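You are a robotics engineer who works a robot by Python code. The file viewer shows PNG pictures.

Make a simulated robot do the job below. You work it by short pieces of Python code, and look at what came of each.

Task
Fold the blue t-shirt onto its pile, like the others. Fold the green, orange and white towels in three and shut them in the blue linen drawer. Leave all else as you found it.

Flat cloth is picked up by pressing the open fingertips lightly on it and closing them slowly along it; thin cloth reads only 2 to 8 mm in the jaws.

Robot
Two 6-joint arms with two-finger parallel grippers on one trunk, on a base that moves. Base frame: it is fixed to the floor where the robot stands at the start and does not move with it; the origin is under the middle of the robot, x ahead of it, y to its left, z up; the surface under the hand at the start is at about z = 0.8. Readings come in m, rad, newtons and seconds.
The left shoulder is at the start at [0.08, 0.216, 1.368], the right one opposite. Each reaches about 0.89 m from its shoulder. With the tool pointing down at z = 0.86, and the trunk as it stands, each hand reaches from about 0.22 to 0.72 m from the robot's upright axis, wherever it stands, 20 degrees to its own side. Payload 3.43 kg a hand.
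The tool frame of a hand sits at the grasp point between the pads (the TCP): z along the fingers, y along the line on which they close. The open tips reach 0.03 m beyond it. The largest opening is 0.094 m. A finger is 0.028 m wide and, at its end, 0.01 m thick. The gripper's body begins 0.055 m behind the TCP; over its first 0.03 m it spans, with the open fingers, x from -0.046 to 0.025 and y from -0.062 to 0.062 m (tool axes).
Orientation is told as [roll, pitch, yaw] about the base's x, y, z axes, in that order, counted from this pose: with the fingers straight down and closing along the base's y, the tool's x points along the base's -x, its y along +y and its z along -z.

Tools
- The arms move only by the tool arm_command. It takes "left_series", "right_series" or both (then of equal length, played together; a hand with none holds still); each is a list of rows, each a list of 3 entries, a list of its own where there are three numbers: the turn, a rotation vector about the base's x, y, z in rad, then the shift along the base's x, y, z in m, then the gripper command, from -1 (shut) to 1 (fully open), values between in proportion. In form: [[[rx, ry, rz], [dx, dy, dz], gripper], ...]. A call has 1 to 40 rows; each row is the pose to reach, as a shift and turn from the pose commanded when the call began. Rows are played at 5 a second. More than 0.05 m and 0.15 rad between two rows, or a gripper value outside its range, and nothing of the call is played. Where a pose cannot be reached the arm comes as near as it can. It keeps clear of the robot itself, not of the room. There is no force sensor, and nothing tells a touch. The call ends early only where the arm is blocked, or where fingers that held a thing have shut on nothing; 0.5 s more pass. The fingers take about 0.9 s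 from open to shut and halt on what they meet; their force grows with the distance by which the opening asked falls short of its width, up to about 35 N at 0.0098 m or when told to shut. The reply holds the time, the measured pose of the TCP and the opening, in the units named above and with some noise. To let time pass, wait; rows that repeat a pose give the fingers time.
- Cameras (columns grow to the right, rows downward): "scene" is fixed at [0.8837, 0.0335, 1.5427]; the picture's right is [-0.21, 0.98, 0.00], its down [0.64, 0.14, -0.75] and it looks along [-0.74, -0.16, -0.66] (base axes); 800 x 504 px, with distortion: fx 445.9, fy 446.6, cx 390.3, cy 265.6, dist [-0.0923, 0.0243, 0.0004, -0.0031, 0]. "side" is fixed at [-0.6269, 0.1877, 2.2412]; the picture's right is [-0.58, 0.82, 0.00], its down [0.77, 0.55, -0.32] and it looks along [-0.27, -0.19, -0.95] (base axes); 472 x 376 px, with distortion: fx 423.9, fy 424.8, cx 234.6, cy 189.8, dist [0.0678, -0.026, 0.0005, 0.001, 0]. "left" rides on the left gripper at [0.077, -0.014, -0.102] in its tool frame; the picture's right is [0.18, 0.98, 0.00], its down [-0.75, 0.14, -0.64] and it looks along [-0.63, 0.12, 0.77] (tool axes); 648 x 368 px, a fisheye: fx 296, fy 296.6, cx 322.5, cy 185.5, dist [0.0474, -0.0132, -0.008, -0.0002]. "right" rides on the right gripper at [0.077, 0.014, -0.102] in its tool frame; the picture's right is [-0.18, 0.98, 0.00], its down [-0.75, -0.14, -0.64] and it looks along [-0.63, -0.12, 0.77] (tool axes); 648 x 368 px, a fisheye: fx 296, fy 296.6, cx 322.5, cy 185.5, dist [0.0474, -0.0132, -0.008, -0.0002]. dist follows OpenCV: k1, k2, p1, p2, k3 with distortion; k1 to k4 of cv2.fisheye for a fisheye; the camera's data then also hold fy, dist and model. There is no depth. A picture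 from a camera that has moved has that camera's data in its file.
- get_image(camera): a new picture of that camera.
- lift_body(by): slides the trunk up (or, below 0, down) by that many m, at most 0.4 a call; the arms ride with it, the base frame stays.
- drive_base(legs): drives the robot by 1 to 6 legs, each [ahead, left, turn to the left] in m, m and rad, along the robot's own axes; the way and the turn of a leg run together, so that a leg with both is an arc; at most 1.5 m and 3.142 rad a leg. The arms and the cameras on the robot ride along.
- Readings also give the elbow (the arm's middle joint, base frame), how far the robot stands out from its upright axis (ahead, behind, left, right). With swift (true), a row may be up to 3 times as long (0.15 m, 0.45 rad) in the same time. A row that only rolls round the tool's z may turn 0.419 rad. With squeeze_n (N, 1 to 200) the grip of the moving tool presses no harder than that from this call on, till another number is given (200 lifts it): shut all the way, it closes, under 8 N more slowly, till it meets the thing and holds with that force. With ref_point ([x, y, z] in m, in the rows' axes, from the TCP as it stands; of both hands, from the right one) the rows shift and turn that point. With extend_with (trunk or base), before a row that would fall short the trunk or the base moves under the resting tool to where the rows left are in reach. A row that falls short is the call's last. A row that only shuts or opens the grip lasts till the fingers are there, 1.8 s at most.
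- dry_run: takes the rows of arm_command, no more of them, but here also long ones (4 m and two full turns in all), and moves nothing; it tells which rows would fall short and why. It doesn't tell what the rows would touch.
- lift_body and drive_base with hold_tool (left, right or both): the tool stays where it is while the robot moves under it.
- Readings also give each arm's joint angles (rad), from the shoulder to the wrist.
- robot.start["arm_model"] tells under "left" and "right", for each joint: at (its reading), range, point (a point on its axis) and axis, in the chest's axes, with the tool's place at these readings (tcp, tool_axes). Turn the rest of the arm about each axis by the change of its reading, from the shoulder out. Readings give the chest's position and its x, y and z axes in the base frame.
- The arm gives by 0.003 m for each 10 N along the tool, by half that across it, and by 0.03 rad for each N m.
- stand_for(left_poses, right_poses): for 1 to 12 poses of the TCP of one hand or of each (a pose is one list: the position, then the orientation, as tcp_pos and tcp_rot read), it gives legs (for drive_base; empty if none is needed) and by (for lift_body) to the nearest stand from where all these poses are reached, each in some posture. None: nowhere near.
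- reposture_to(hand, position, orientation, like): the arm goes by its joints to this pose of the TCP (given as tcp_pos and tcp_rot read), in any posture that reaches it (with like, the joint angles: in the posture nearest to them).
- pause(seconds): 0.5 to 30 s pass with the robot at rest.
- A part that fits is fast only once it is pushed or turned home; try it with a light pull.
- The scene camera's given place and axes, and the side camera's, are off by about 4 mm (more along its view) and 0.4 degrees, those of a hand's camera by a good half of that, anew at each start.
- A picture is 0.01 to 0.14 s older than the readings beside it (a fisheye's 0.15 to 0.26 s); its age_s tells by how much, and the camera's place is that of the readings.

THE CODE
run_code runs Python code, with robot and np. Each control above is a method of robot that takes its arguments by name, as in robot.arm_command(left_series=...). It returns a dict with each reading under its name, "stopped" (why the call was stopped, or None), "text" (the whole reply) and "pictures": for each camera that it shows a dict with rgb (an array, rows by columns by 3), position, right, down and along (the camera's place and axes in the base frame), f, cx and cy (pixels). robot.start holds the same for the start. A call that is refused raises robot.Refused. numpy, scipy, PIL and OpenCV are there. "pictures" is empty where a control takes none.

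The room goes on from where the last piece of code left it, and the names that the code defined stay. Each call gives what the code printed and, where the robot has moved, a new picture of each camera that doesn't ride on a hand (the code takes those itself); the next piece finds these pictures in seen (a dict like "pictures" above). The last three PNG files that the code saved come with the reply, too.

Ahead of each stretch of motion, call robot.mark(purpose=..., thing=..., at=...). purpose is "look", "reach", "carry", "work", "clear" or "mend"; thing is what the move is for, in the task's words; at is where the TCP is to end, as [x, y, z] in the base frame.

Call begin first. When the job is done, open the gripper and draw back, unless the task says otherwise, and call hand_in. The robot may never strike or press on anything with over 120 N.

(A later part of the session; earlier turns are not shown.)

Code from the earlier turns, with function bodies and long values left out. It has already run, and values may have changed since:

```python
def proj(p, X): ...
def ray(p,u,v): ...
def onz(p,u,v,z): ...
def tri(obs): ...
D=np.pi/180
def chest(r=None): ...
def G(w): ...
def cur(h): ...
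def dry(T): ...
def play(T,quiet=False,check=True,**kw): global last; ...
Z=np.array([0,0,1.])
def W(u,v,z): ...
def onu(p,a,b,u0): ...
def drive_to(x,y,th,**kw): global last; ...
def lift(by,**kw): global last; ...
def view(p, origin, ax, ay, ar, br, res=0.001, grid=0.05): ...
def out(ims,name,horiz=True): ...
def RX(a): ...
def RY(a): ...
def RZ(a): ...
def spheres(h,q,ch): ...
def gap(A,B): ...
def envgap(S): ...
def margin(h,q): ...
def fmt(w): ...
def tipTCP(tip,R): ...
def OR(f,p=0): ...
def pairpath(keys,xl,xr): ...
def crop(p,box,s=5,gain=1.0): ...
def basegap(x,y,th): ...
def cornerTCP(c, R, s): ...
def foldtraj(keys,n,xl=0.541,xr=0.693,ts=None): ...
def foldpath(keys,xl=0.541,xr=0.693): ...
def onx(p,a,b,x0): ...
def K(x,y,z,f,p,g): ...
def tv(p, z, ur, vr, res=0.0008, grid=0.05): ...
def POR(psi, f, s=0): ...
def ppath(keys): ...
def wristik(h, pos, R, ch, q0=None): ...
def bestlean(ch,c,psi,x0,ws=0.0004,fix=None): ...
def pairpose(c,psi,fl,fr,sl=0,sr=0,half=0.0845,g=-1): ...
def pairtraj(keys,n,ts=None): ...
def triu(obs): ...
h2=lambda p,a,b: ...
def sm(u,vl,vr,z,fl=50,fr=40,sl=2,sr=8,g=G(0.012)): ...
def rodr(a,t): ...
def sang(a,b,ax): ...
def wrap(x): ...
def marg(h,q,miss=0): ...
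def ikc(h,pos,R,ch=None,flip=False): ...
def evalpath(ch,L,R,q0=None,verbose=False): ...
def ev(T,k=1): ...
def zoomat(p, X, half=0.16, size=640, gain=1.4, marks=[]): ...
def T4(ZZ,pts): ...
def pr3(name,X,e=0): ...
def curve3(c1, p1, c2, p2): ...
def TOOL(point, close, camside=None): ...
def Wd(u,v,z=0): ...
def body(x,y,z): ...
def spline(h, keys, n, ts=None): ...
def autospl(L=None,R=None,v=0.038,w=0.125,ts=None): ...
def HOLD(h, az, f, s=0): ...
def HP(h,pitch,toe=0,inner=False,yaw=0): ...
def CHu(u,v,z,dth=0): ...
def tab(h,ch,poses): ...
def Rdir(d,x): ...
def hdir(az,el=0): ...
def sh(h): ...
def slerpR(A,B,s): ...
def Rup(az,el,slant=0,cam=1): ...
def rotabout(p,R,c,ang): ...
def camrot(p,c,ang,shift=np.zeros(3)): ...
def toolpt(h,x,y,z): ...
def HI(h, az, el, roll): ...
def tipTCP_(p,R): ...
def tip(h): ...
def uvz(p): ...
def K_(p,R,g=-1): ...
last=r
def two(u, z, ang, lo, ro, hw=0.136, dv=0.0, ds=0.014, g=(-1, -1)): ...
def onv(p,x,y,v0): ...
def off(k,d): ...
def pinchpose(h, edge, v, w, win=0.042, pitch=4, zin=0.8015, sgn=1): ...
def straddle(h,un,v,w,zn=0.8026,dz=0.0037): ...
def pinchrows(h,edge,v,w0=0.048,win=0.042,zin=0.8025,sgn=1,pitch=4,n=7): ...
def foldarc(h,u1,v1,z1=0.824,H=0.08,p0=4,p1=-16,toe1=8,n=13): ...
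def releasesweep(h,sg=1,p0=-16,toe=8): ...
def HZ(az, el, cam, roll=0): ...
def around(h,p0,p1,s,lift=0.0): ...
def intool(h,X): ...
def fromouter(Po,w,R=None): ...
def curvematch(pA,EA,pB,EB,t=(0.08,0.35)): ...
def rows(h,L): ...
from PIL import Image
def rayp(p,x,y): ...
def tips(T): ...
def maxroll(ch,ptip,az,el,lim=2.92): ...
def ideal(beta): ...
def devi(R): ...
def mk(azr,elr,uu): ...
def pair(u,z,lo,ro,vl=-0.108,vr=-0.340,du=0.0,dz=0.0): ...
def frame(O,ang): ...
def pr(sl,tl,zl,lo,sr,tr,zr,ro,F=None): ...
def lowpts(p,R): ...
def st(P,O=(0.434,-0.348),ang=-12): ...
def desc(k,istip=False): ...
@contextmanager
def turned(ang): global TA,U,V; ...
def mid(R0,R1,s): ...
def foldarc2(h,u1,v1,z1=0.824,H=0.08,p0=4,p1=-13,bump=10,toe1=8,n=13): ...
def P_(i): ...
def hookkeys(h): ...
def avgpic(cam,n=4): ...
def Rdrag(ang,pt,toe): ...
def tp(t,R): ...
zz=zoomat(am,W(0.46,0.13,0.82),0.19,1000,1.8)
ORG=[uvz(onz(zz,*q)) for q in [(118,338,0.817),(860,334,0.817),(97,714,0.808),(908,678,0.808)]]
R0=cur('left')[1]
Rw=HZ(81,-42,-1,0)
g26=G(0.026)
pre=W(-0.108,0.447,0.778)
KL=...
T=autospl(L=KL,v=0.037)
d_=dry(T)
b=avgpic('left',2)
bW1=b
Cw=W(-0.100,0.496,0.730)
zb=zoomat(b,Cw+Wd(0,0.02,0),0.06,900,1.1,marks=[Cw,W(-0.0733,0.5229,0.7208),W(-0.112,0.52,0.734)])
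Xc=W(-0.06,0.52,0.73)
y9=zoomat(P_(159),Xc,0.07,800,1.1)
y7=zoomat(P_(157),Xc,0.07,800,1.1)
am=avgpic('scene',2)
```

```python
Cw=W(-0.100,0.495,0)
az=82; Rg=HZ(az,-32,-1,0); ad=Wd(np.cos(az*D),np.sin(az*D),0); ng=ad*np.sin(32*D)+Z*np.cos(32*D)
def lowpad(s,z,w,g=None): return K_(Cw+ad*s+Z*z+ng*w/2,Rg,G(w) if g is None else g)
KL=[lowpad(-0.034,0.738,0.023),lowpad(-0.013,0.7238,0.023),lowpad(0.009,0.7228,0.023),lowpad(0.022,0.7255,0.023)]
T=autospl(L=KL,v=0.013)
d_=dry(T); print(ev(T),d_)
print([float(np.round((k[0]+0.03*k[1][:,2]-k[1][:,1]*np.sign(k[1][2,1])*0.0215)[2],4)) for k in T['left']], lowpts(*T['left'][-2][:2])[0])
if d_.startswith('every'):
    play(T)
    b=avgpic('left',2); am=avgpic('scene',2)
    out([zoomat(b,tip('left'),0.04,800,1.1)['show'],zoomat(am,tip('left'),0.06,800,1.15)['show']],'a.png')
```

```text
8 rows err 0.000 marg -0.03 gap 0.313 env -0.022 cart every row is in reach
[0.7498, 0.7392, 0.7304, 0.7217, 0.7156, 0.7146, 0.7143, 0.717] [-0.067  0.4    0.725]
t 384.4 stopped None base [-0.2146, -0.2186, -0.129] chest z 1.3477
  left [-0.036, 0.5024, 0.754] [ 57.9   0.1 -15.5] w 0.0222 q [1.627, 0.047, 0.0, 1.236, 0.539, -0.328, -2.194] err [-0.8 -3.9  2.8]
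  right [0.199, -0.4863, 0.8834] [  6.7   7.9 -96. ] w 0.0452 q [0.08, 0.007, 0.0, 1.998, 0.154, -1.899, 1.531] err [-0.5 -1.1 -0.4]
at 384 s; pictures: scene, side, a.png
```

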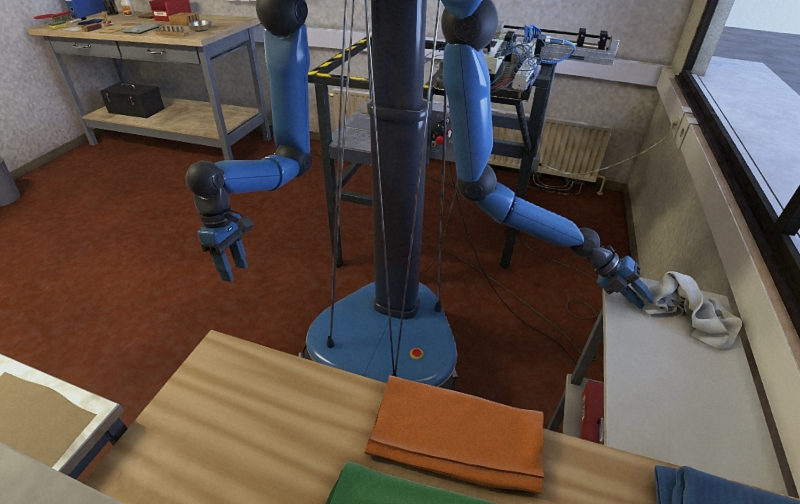

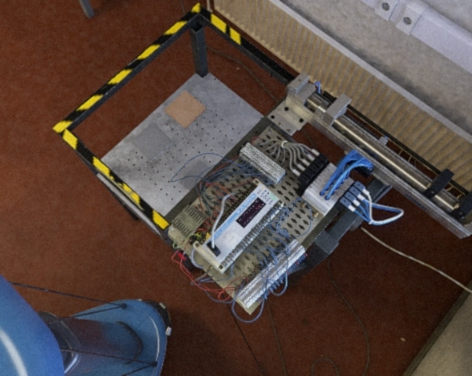

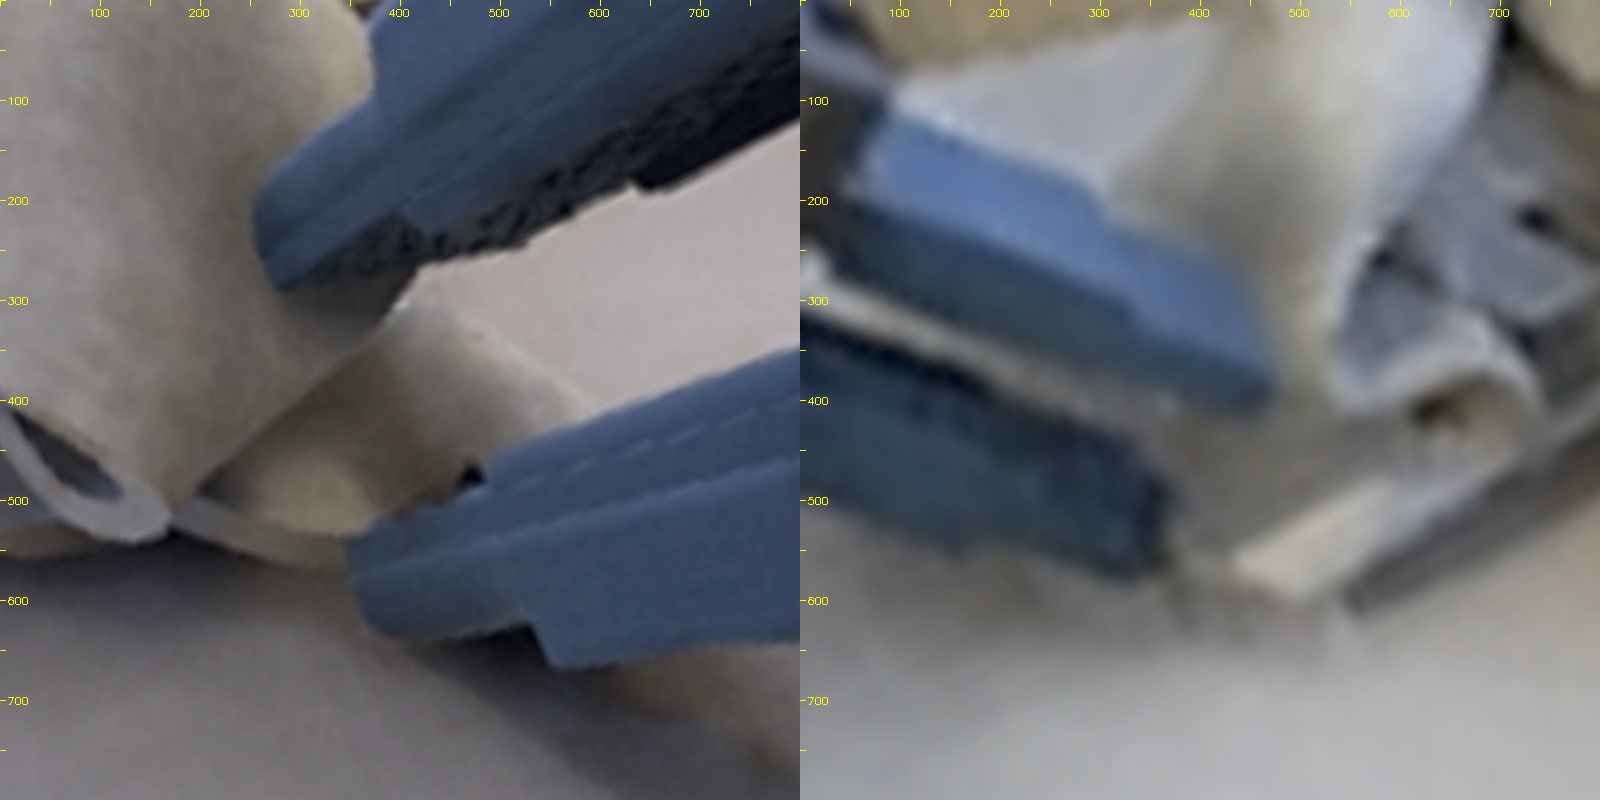

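```python
bX=b
KL=[lowpad(0.012,0.736,0.023),lowpad(-0.012,0.741,0.023),lowpad(-0.026,0.738,0.023)]
T=autospl(L=KL,v=0.014)
robot.mark(purpose='mend',thing='white towel',at=[float(x) for x in T['left'][-1][0]])
play(T)
b=avgpic('left',3); am=avgpic('scene',3); bW2=b
Xz=W(-0.098,0.497,0.727)
zb2=zoomat(b,Xz,0.045,900,1.15,marks=[W(-0.0988,0.4958,0.7327)]); zs2=zoomat(am,Xz,0.06,900,1.15,marks=[W(-0.0988,0.4958,0.7327),tip('left')])
out([zb2['show'],zs2['show']],'a.png')
```

```text
t 385.5 stopped None base [-0.2147, -0.2189, -0.129] chest z 1.3478
  left [-0.0475, 0.4602, 0.7622] [ 58.1   0.3 -15.3] w 0.0226 q [1.653, -0.091, 0.0, 1.417, 0.531, -0.37, -2.192] err [ 0.4  0.2 -1.5]
  right [0.1993, -0.4848, 0.8842] [  6.7   7.7 -96. ] w 0.0452 q [0.08, 0.007, 0.0, 1.998, 0.154, -1.899, 1.531] err [-0.2  0.4  0.4]
at 386 s; pictures: scene, side, a.png
```

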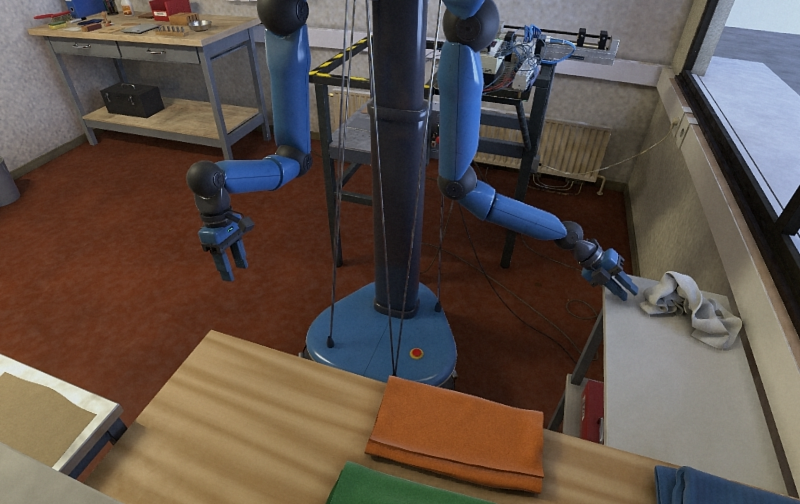

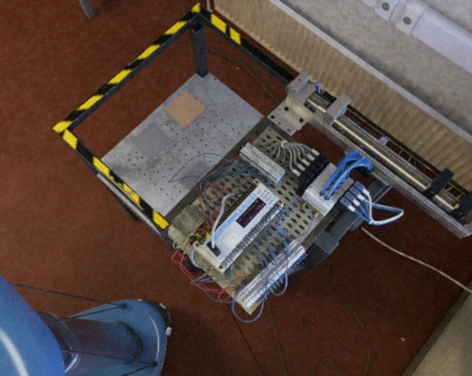

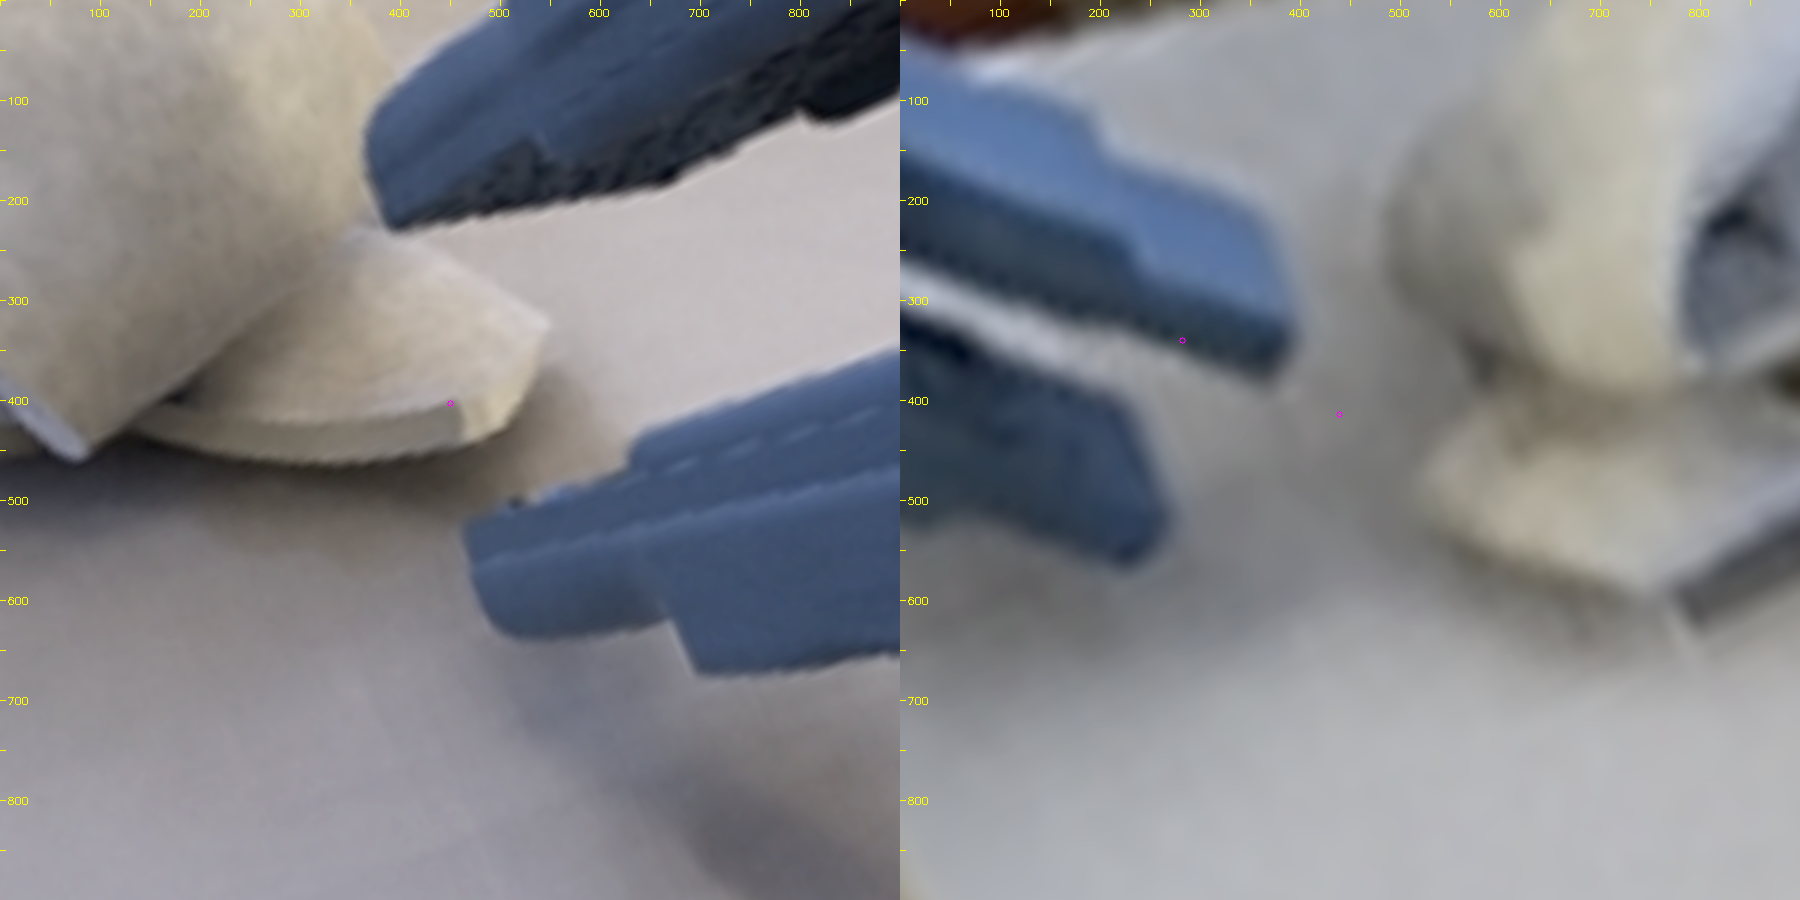

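```python
pm=np.array(last['left_tcp_pos']); Rm=cur('left')[1]
def onplane(p,x,y,P0,n):
    d=ray(p,x,y); o=np.asarray(p['position']); return o+d*((P0-o)@n)/(d@n)
for nm,(x,y) in dict(padedge=(465,522),end_mid=(472,570),outer=(500,628),outer2=(530,638),step_in=(668,617),step_out=(700,675),rim=(630,455),upper_pad=(392,230)).items():
    P=onplane(zb2,x,y,pm+Rm[:,0]*0.014,Rm[:,0]); print(nm,np.round((P-pm)@Rm,4),uvz(P))
for z in (0.72,0.725,0.73,0.735): print(z,uvz(onz(zb2,462,442,z)),uvz(onz(zb2,462,400,z+0.004)))
print(triu([(zb2,462,402),(zs2,520-23,470-54)]), triu([(zb2,462,402),(zb,556,512)]))
print('fold',triu([(zb2,550,322),(zb,617,398)]),triu([(zb2,550,322),(zs2,760-23,592-54)]))
print('E2',curvematch(zb2,[(400,413),(300,422),(200,408)],zb,[(556,512),(450,490),(380,476),(320,464)],t=(0.12,0.25)))
```

```text
padedge [ 0.014  -0.0125  0.0276] [-0.118  0.469  0.737]
end_mid [ 0.014  -0.0164  0.0286] [-0.118  0.468  0.733]
outer [ 0.014  -0.0214  0.0264] [-0.118  0.463  0.73 ]
outer2 [ 0.014  -0.0225  0.0217] [-0.119  0.459  0.732]
step_in [ 0.014  -0.0223  0.0012] [-0.121  0.442  0.743]
step_out [ 0.014  -0.0264 -0.0008] [-0.122  0.438  0.74 ]
rim [ 0.014  -0.0112  0.0004] [-0.121  0.447  0.752]
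upper_pad [0.014  0.0117 0.0268] [-0.116  0.481  0.758]
0.72 [-0.087  0.509  0.72 ] [-0.086  0.511  0.724]
0.725 [-0.093  0.501  0.725] [-0.092  0.502  0.729]
0.73 [-0.1    0.493  0.73 ] [-0.099  0.494  0.734]
0.735 [-0.106  0.484  0.735] [-0.106  0.485  0.739]
(array([-0.0948,  0.5015,  0.7315]), array([-13.7, -15.7,  -7.8,  13.9])) (array([-0.1004,  0.4913,  0.7349]), array([ 3.3,  0.3, -2.5, -0.4]))
fold (array([-0.0713,  0.5154,  0.7288]), array([-10.5,  -2.2,   8.5,   2.3])) (array([-0.0649,  0.5238,  0.7265]), array([-14.8, -17.1, -10.2,  18.1]))
E2 [(array([-0.03480937,  0.51140189,  0.72944723]), np.float64(0.18643288541398437)), (array([-0.03408126,  0.52837397,  0.7225888 ]), np.float64(0.09429195870435733)), (array([-0.04123606,  0.53675406,  0.72380712]), np.float64(0.36286336136313985))]
at 386 s; pictures: none, as the robot has not moved
```

```python
Xe=W(-0.10,0.415,0.713)
e1=zoomat(bW1,Xe,0.08,600,1.2); e2=zoomat(bW2,Xe,0.08,600,1.2); e3=zoomat(P_(159),Xe,0.12,600,1.2)
out([e1['show'],e2['show'],e3['show']],'a.png')
Image.fromarray(bW2['rgb']).resize((1296,736),Image.BICUBIC).save('b.png')
out([zoomat(bX,W(-0.1,0.5,0.722),0.035,900,1.6)['show']],'c.png')
```

```text
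at 386 s; pictures: a.png, b.png, c.png
```

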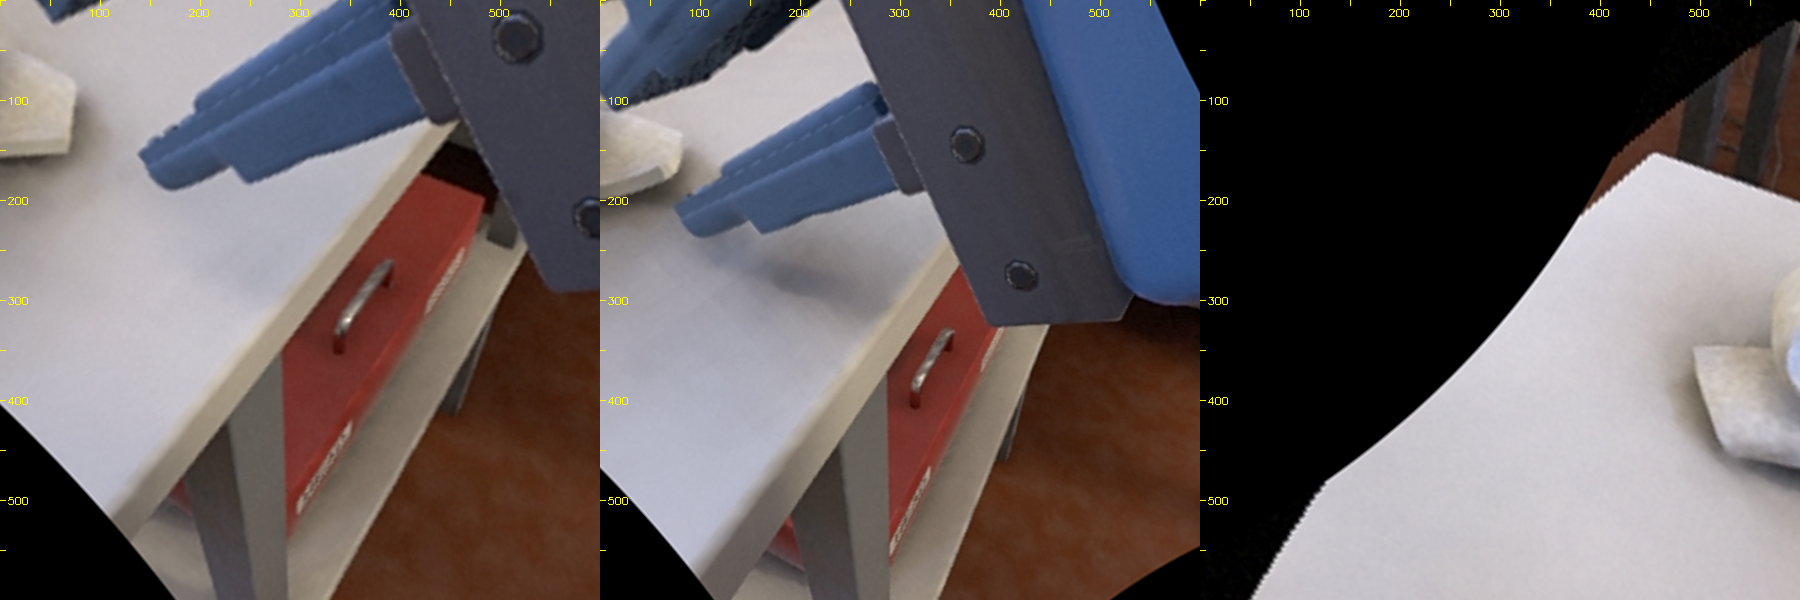

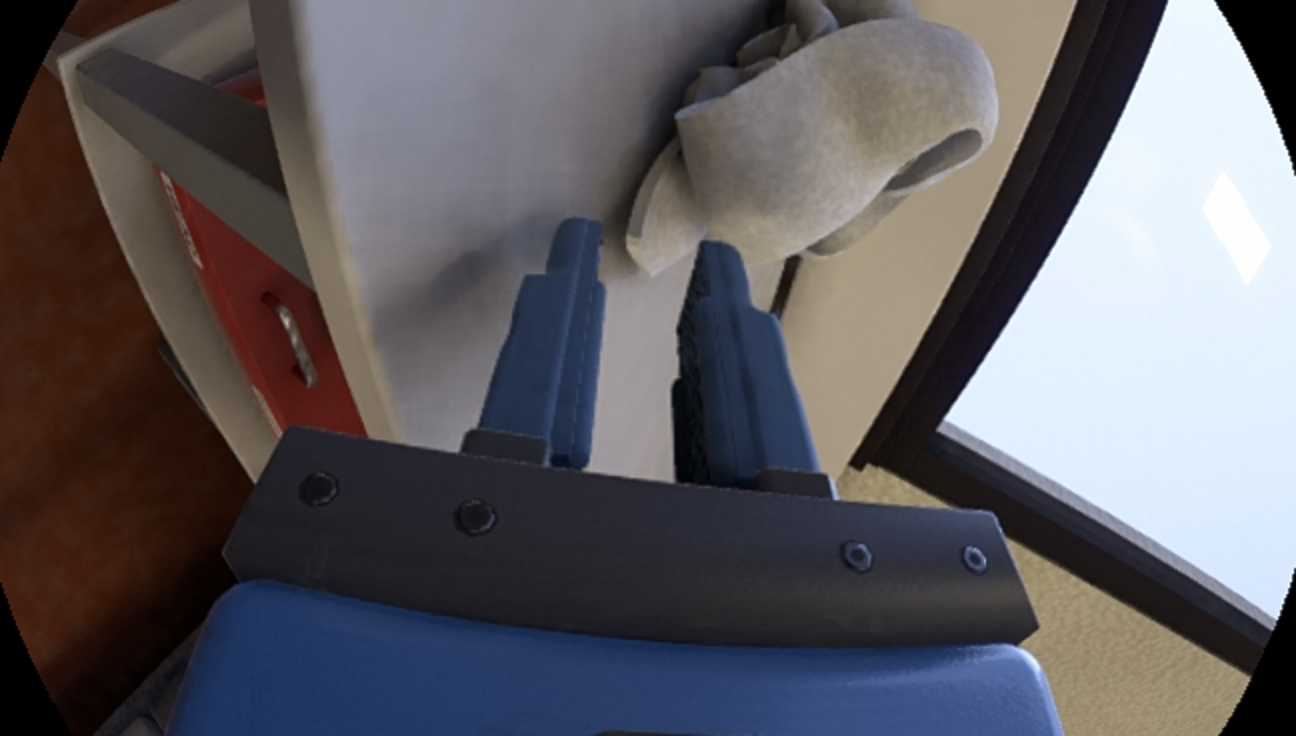

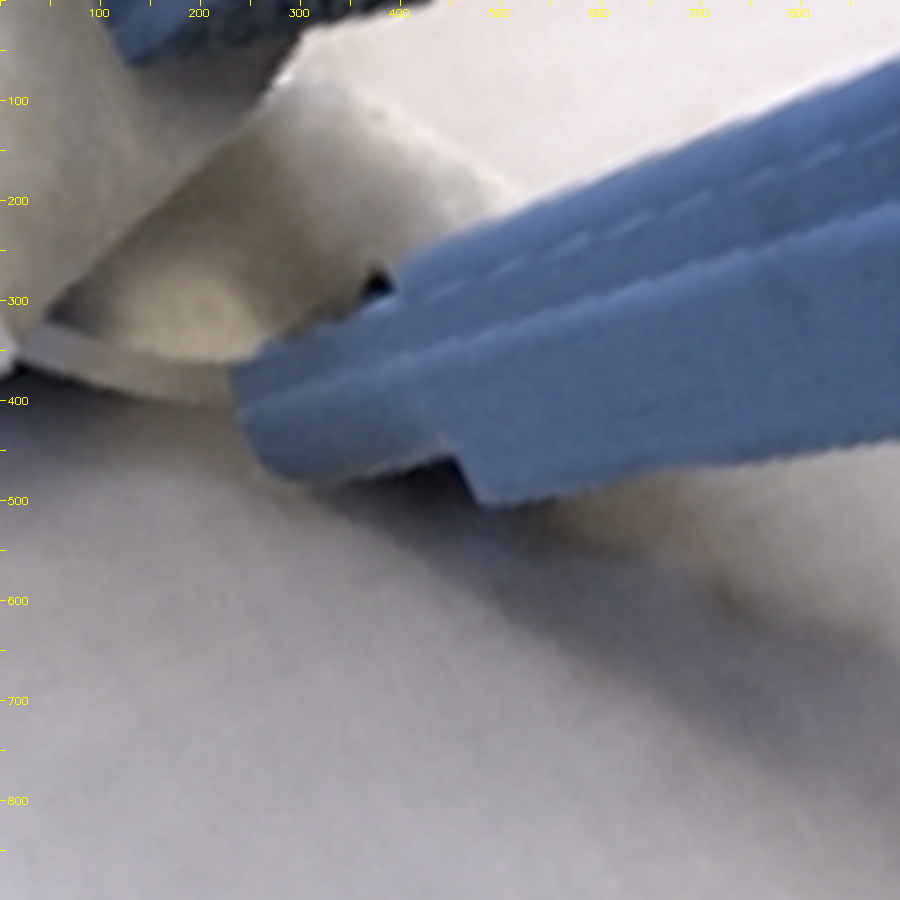

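```python
def lineplane(p,a_,b_):
    n=np.cross(ray(p,*a_),ray(p,*b_)); return np.asarray(p['position']),n/np.linalg.norm(n)
P1=lineplane(e1,(110,510),(440,131)); P2=lineplane(e2,(80,570),(350,250))
for nm,PP in (('e1',P1),('e2',P2)):
    print(nm,[uvz(onplane(e3,x,y,*PP)) for x,y in [(455,153),(385,213)]])
am=avgpic('scene',2)
print('scene edge with e1', uvz(onplane(am,604.5,271,*P1)), uvz(onplane(am,605,400,*P1)))
print('corner scene+159',triu([(am,604.5,270.5),(e3,455,153)]))
```

```text
e1 [array([-0.225,  0.417,  0.721]), array([-0.163,  0.415,  0.72 ])]
e2 [array([-0.227,  0.416,  0.72 ]), array([-0.166,  0.414,  0.718])]
scene edge with e1 [-0.207  0.419  0.715] [0.186 0.436 0.65 ]
corner scene+159 (array([-0.2122,  0.4199,  0.7215]), array([ 1. , -2.2, -7.3, 12.8]))
at 386 s; pictures: none, as the robot has not moved
```

```python
Cw=W(-0.098,0.496,0)
elg=50; Rg=HZ(az,-elg,-1,0); ng=ad*np.sin(elg*D)+Z*np.cos(elg*D)
KL=[lowpad(-0.016,0.7275,0.022),lowpad(-0.003,0.7255,0.022)]
T=autospl(L=KL,v=0.008,w=0.09)
d_=dry(T); print(ev(T),d_)
robot.mark(purpose='reach',thing='white towel',at=[float(x) for x in T['left'][-1][0]])
play(T)
b=avgpic('left',3); am=avgpic('scene',3); bW3=b
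zb3=zoomat(b,Xz,0.035,900,1.4); zs3=zoomat(am,Xz,0.06,900,1.15)
out([zb3['show'],zs3['show']],'a.png')
```

```text
6 rows err 0.000 marg -0.03 gap 0.321 env -0.013 cart every row is in reach
t 387.1 stopped None base [-0.2147, -0.219, -0.129] chest z 1.3478
  left [-0.0378, 0.4892, 0.7569] [ 39.9   0.  -15.4] w 0.0226 q [1.606, 0.079, 0.0, 1.37, 0.162, -0.766, -1.822] err [-0.4 -1.9  1.3]
  right [0.199, -0.4858, 0.8839] [  6.7   7.8 -96. ] w 0.0452 q [0.08, 0.007, 0.0, 1.998, 0.154, -1.899, 1.531] err [-0.5 -0.6  0.1]
at 387 s; pictures: scene, side, a.png
```

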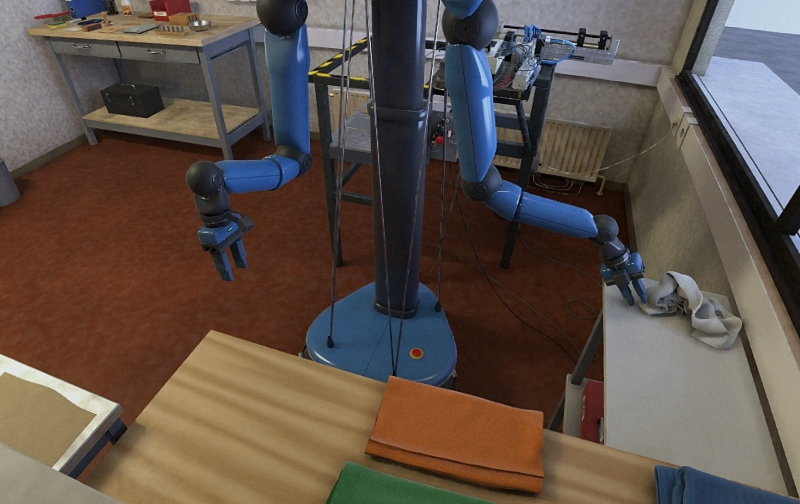

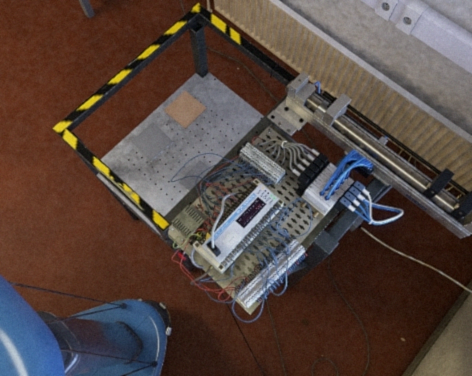

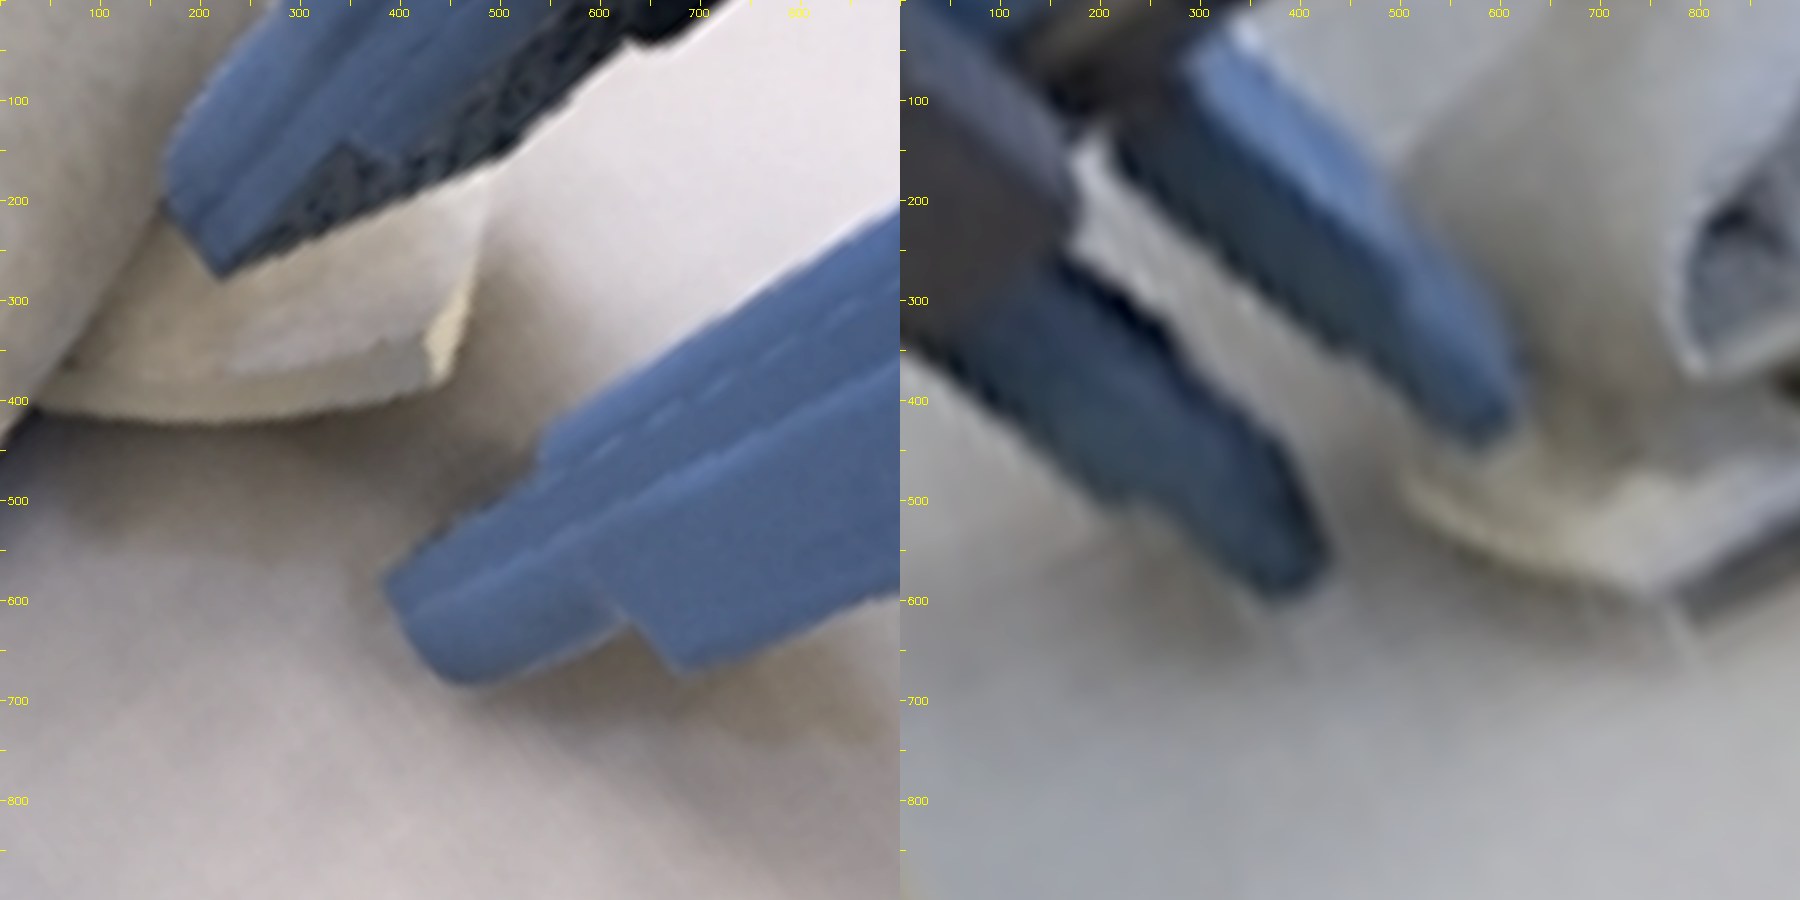

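```python
pm=np.array(last['left_tcp_pos']); Rm=cur('left')[1]
ct=tri([(zb2,460,402),(zb3,422,339)]); cb=tri([(zb2,464,442),(zb3,432,385)])
print('top',uvz(ct[0]),ct[1].round(1),np.round((ct[0]-pm)@Rm,4)); print('bottom',uvz(cb[0]),cb[1].round(1),np.round((cb[0]-pm)@Rm,4))
for x in (0.014,0,-0.014):
    P=pm+Rm@np.array([x,-0.0125,0.0278]); print('pad edge',uvz(P),proj(zb3,P).round())
    P=pm+Rm@np.array([x,0.0117,0.027]); print('upper pad edge',uvz(P),proj(zb3,P).round())
print('E2',[uvz(q[0]) for q in curvematch(zb3,[(350,398),(250,420),(150,420),(60,410)],zb2,[(464,442),(400,457),(330,465),(250,459),(140,435)],t=(0.10,0.22))])
```

```text
Traceback (most recent call last):
  File "code223", line 3, in <module>
    print('top',uvz(ct[0]),ct[1].round(1),np.round((ct[0]-pm)@Rm,4)); print('bottom',uvz(cb[0]),cb[1].round(1),np.round((cb[0]-pm)@Rm,4))
                           ^^^^^^^^^^^
AttributeError: 'list' object has no attribute 'round'. Did you mean: 'count'?
at 387 s; pictures: none, as the robot has not moved
```

```python
print('top',uvz(ct[0]),np.round(ct[1],1),np.round((ct[0]-pm)@Rm,4)); print('bottom',uvz(cb[0]),np.round(cb[1],1),np.round((cb[0]-pm)@Rm,4))
for x in (0.014,0,-0.014):
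    P=pm+Rm@np.array([x,-0.0125,0.0278]); print('pad edge',uvz(P),proj(zb3,P).round())
    P=pm+Rm@np.array([x,0.0117,0.027]); print('upper pad edge',uvz(P),proj(zb3,P).round())
print('E2',[uvz(q[0]) for q in curvematch(zb3,[(350,398),(250,420),(150,420),(60,410)],zb2,[(464,442),(400,457),(330,465),(250,459),(140,435)],t=(0.10,0.22))])
```

```text
top [-0.086  0.512  0.724] [[ 0. -0.]
 [-0.  0.]] [-0.01    0.0039  0.0467]
bottom [-0.086  0.51   0.719] [[ 0.9 -0.5]
 [-1.1  0.8]] [-0.0099  0.0001  0.0491]
pad edge [-0.113  0.49   0.728] [377. 579.]
upper pad edge [-0.11   0.508  0.744] [218. 282.]
pad edge [-0.099  0.489  0.728] [524. 498.]
upper pad edge [-0.096  0.506  0.744] [372. 215.]
pad edge [-0.085  0.487  0.728] [658. 424.]
upper pad edge [-0.082  0.504  0.744] [512. 153.]
E2 [array([-0.088,  0.518,  0.715]), array([-0.096,  0.523,  0.714]), array([-0.102,  0.53 ,  0.714]), array([-0.106,  0.536,  0.715])]
at 387 s; pictures: none, as the robot has not moved
```

```python
Cw=W(-0.0945,0.502,0)
def RN(el): return HZ(az,-el,-1,0), ad*np.sin(el*D)+Z*np.cos(el*D)
def bypad(which,s,z,w,el,g=None):
    R,n=RN(el); sg=1 if which=='outer' else -1
    return K_(Cw+ad*s+Z*z+sg*n*w/2,R,G(w) if g is None else g)
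KL=[bypad('outer',-0.011,0.7285,0.027,64),bypad('outer',-0.006,0.7265,0.033,78)]
T=autospl(L=KL,v=0.01,w=0.11)
T['left']+=[bypad('inner',0.0265,0.7285,0.033,79),bypad('inner',0.0265,0.7262,0.033,80)]
ws=np.linspace(0.033,0.004,6)
for i in range(1,6):
    T['left'].append(bypad('inner',0.0265,0.7255-0.0002*i,ws[i]+0.4*(ws[0]-ws[1]),80,G(ws[i]) if i<5 else -1))
T['left'].append(bypad('inner',0.0265,0.7245,0.005,80,-1))
d_=dry(T); print(ev(T),d_)
if d_.startswith('every'):
    play(T)
    b=avgpic('left',3); am=avgpic('scene',3)
    out([zoomat(b,tip('left')+Z*0.008,0.035,900,1.4)['show'],zoomat(am,tip('left'),0.06,900,1.15)['show']],'a.png')
    Image.fromarray(b['rgb']).resize((1296,736),Image.BICUBIC).save('b.png')
```

```text
13 rows err 0.000 marg -0.03 gap 0.321 env -0.012 cart every row is in reach
t 390.0 stopped None base [-0.2147, -0.2189, -0.129] chest z 1.3477
  left [-0.0245, 0.5277, 0.7531] [  9.9   0.  -15.5] w 0.0027 q [1.555, 0.49, 0.0, 0.909, 0.023, -1.23, -1.702] err [ 0.  -0.4 -0.5]
  right [0.1993, -0.485, 0.884] [  6.7   7.7 -96. ] w 0.0452 q [0.08, 0.007, 0.0, 1.998, 0.154, -1.899, 1.531] err [-0.2  0.2  0.2]
at 390 s; pictures: scene, side, a.png, b.png
```

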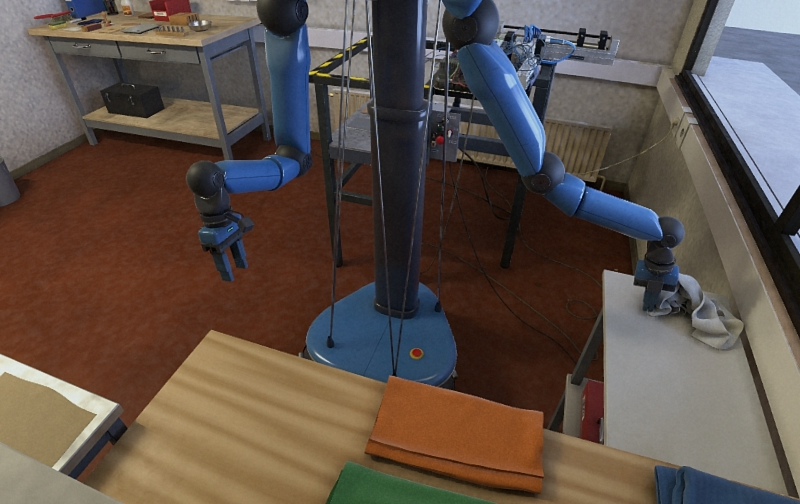

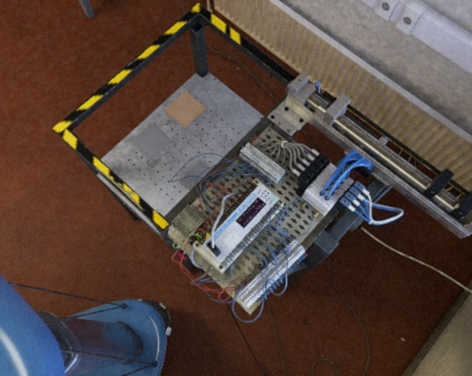

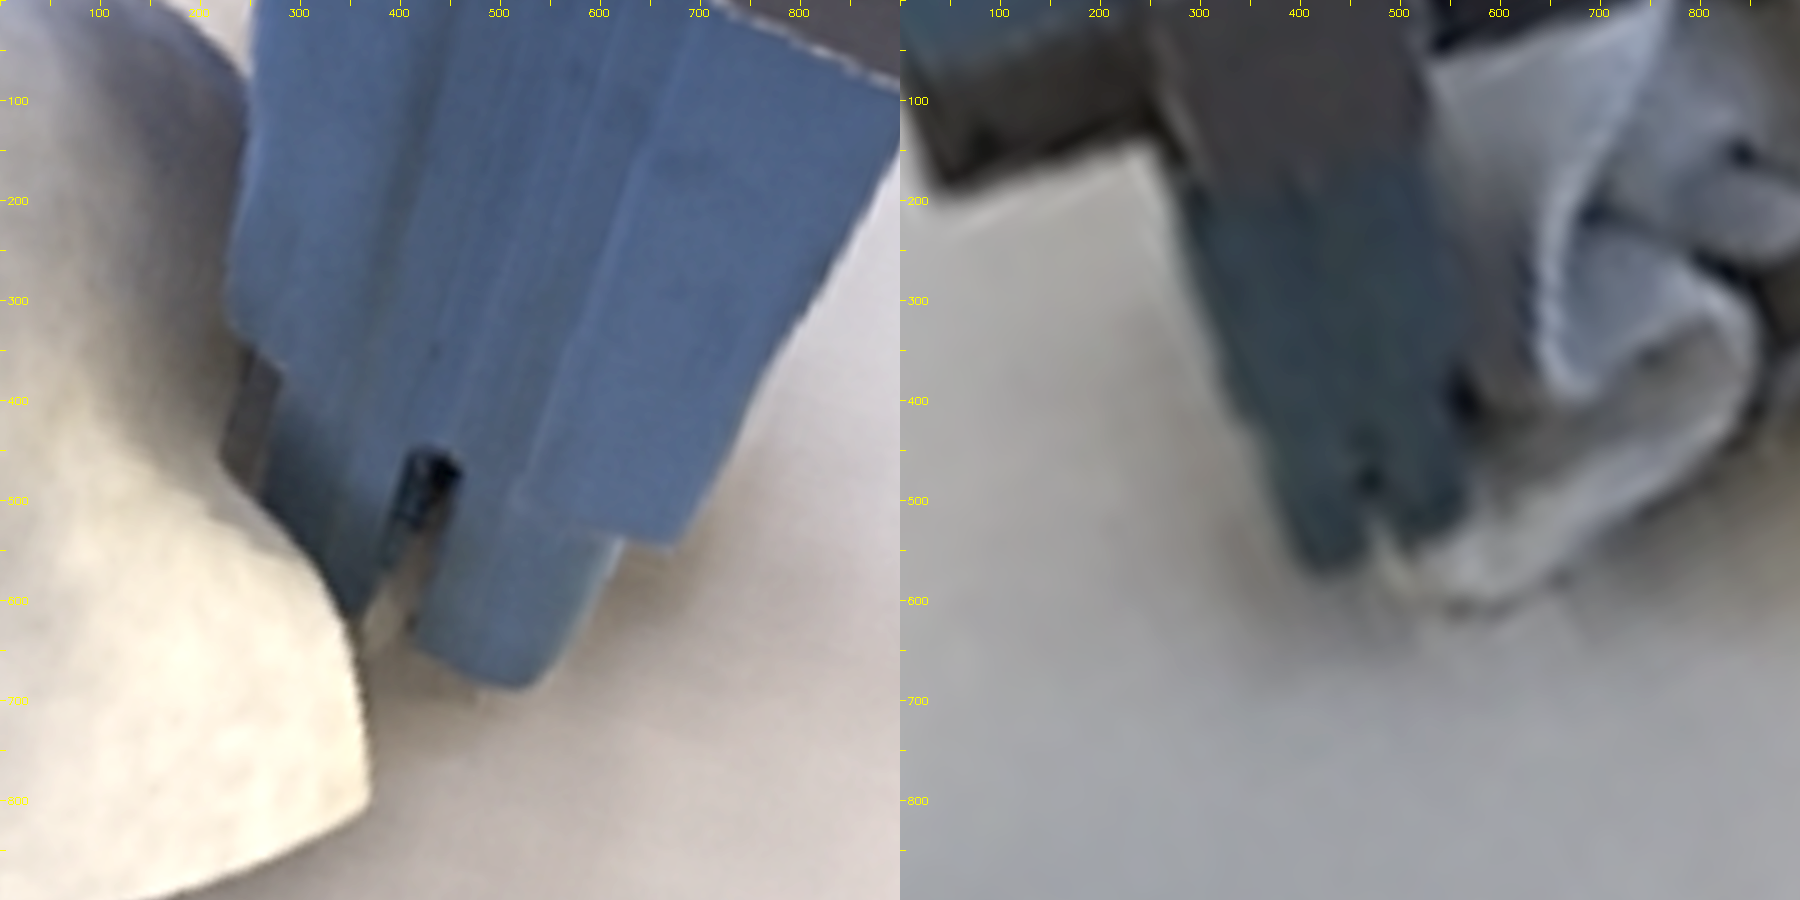

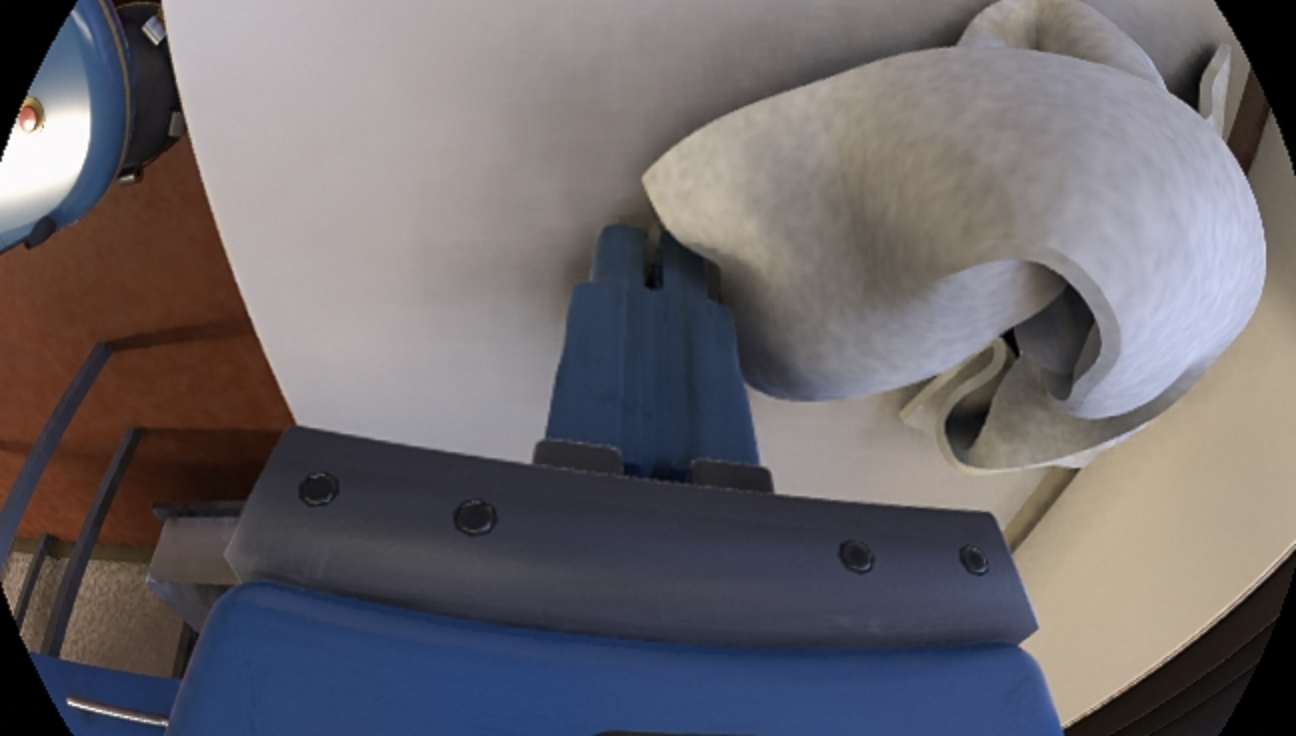

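```python
robot.mark(purpose='carry',thing='white towel',at=[float(x) for x in cur('left')[0]+Z*0.13])
lift(0.13)
b=avgpic('left',3); am=avgpic('scene',3)
out([zoomat(b,tip('left'),0.035,900,1.4)['show'],zoomat(am,tip('left')-Z*0.05,0.16,900,1.15)['show']],'a.png')
Image.fromarray(b['rgb']).resize((1296,736),Image.BICUBIC).save('b.png')
```

```text
t 392.1 stopped None base [-0.2147, -0.2189, -0.129] chest z 1.4775
  left [-0.0237, 0.5285, 0.8823] [  9.9   0.  -15.5] w 0.0027 q [1.553, 0.492, 0.0, 0.904, 0.023, -1.225, -1.7] err [0. 0. 0.]
  right [0.1996, -0.4853, 1.0136] [  6.7   7.7 -96. ] w 0.0452 q [0.082, 0.009, 0.0, 1.997, 0.154, -1.899, 1.529] err [0. 0. 0.]
at 392 s; pictures: scene, side, a.png, b.png
```

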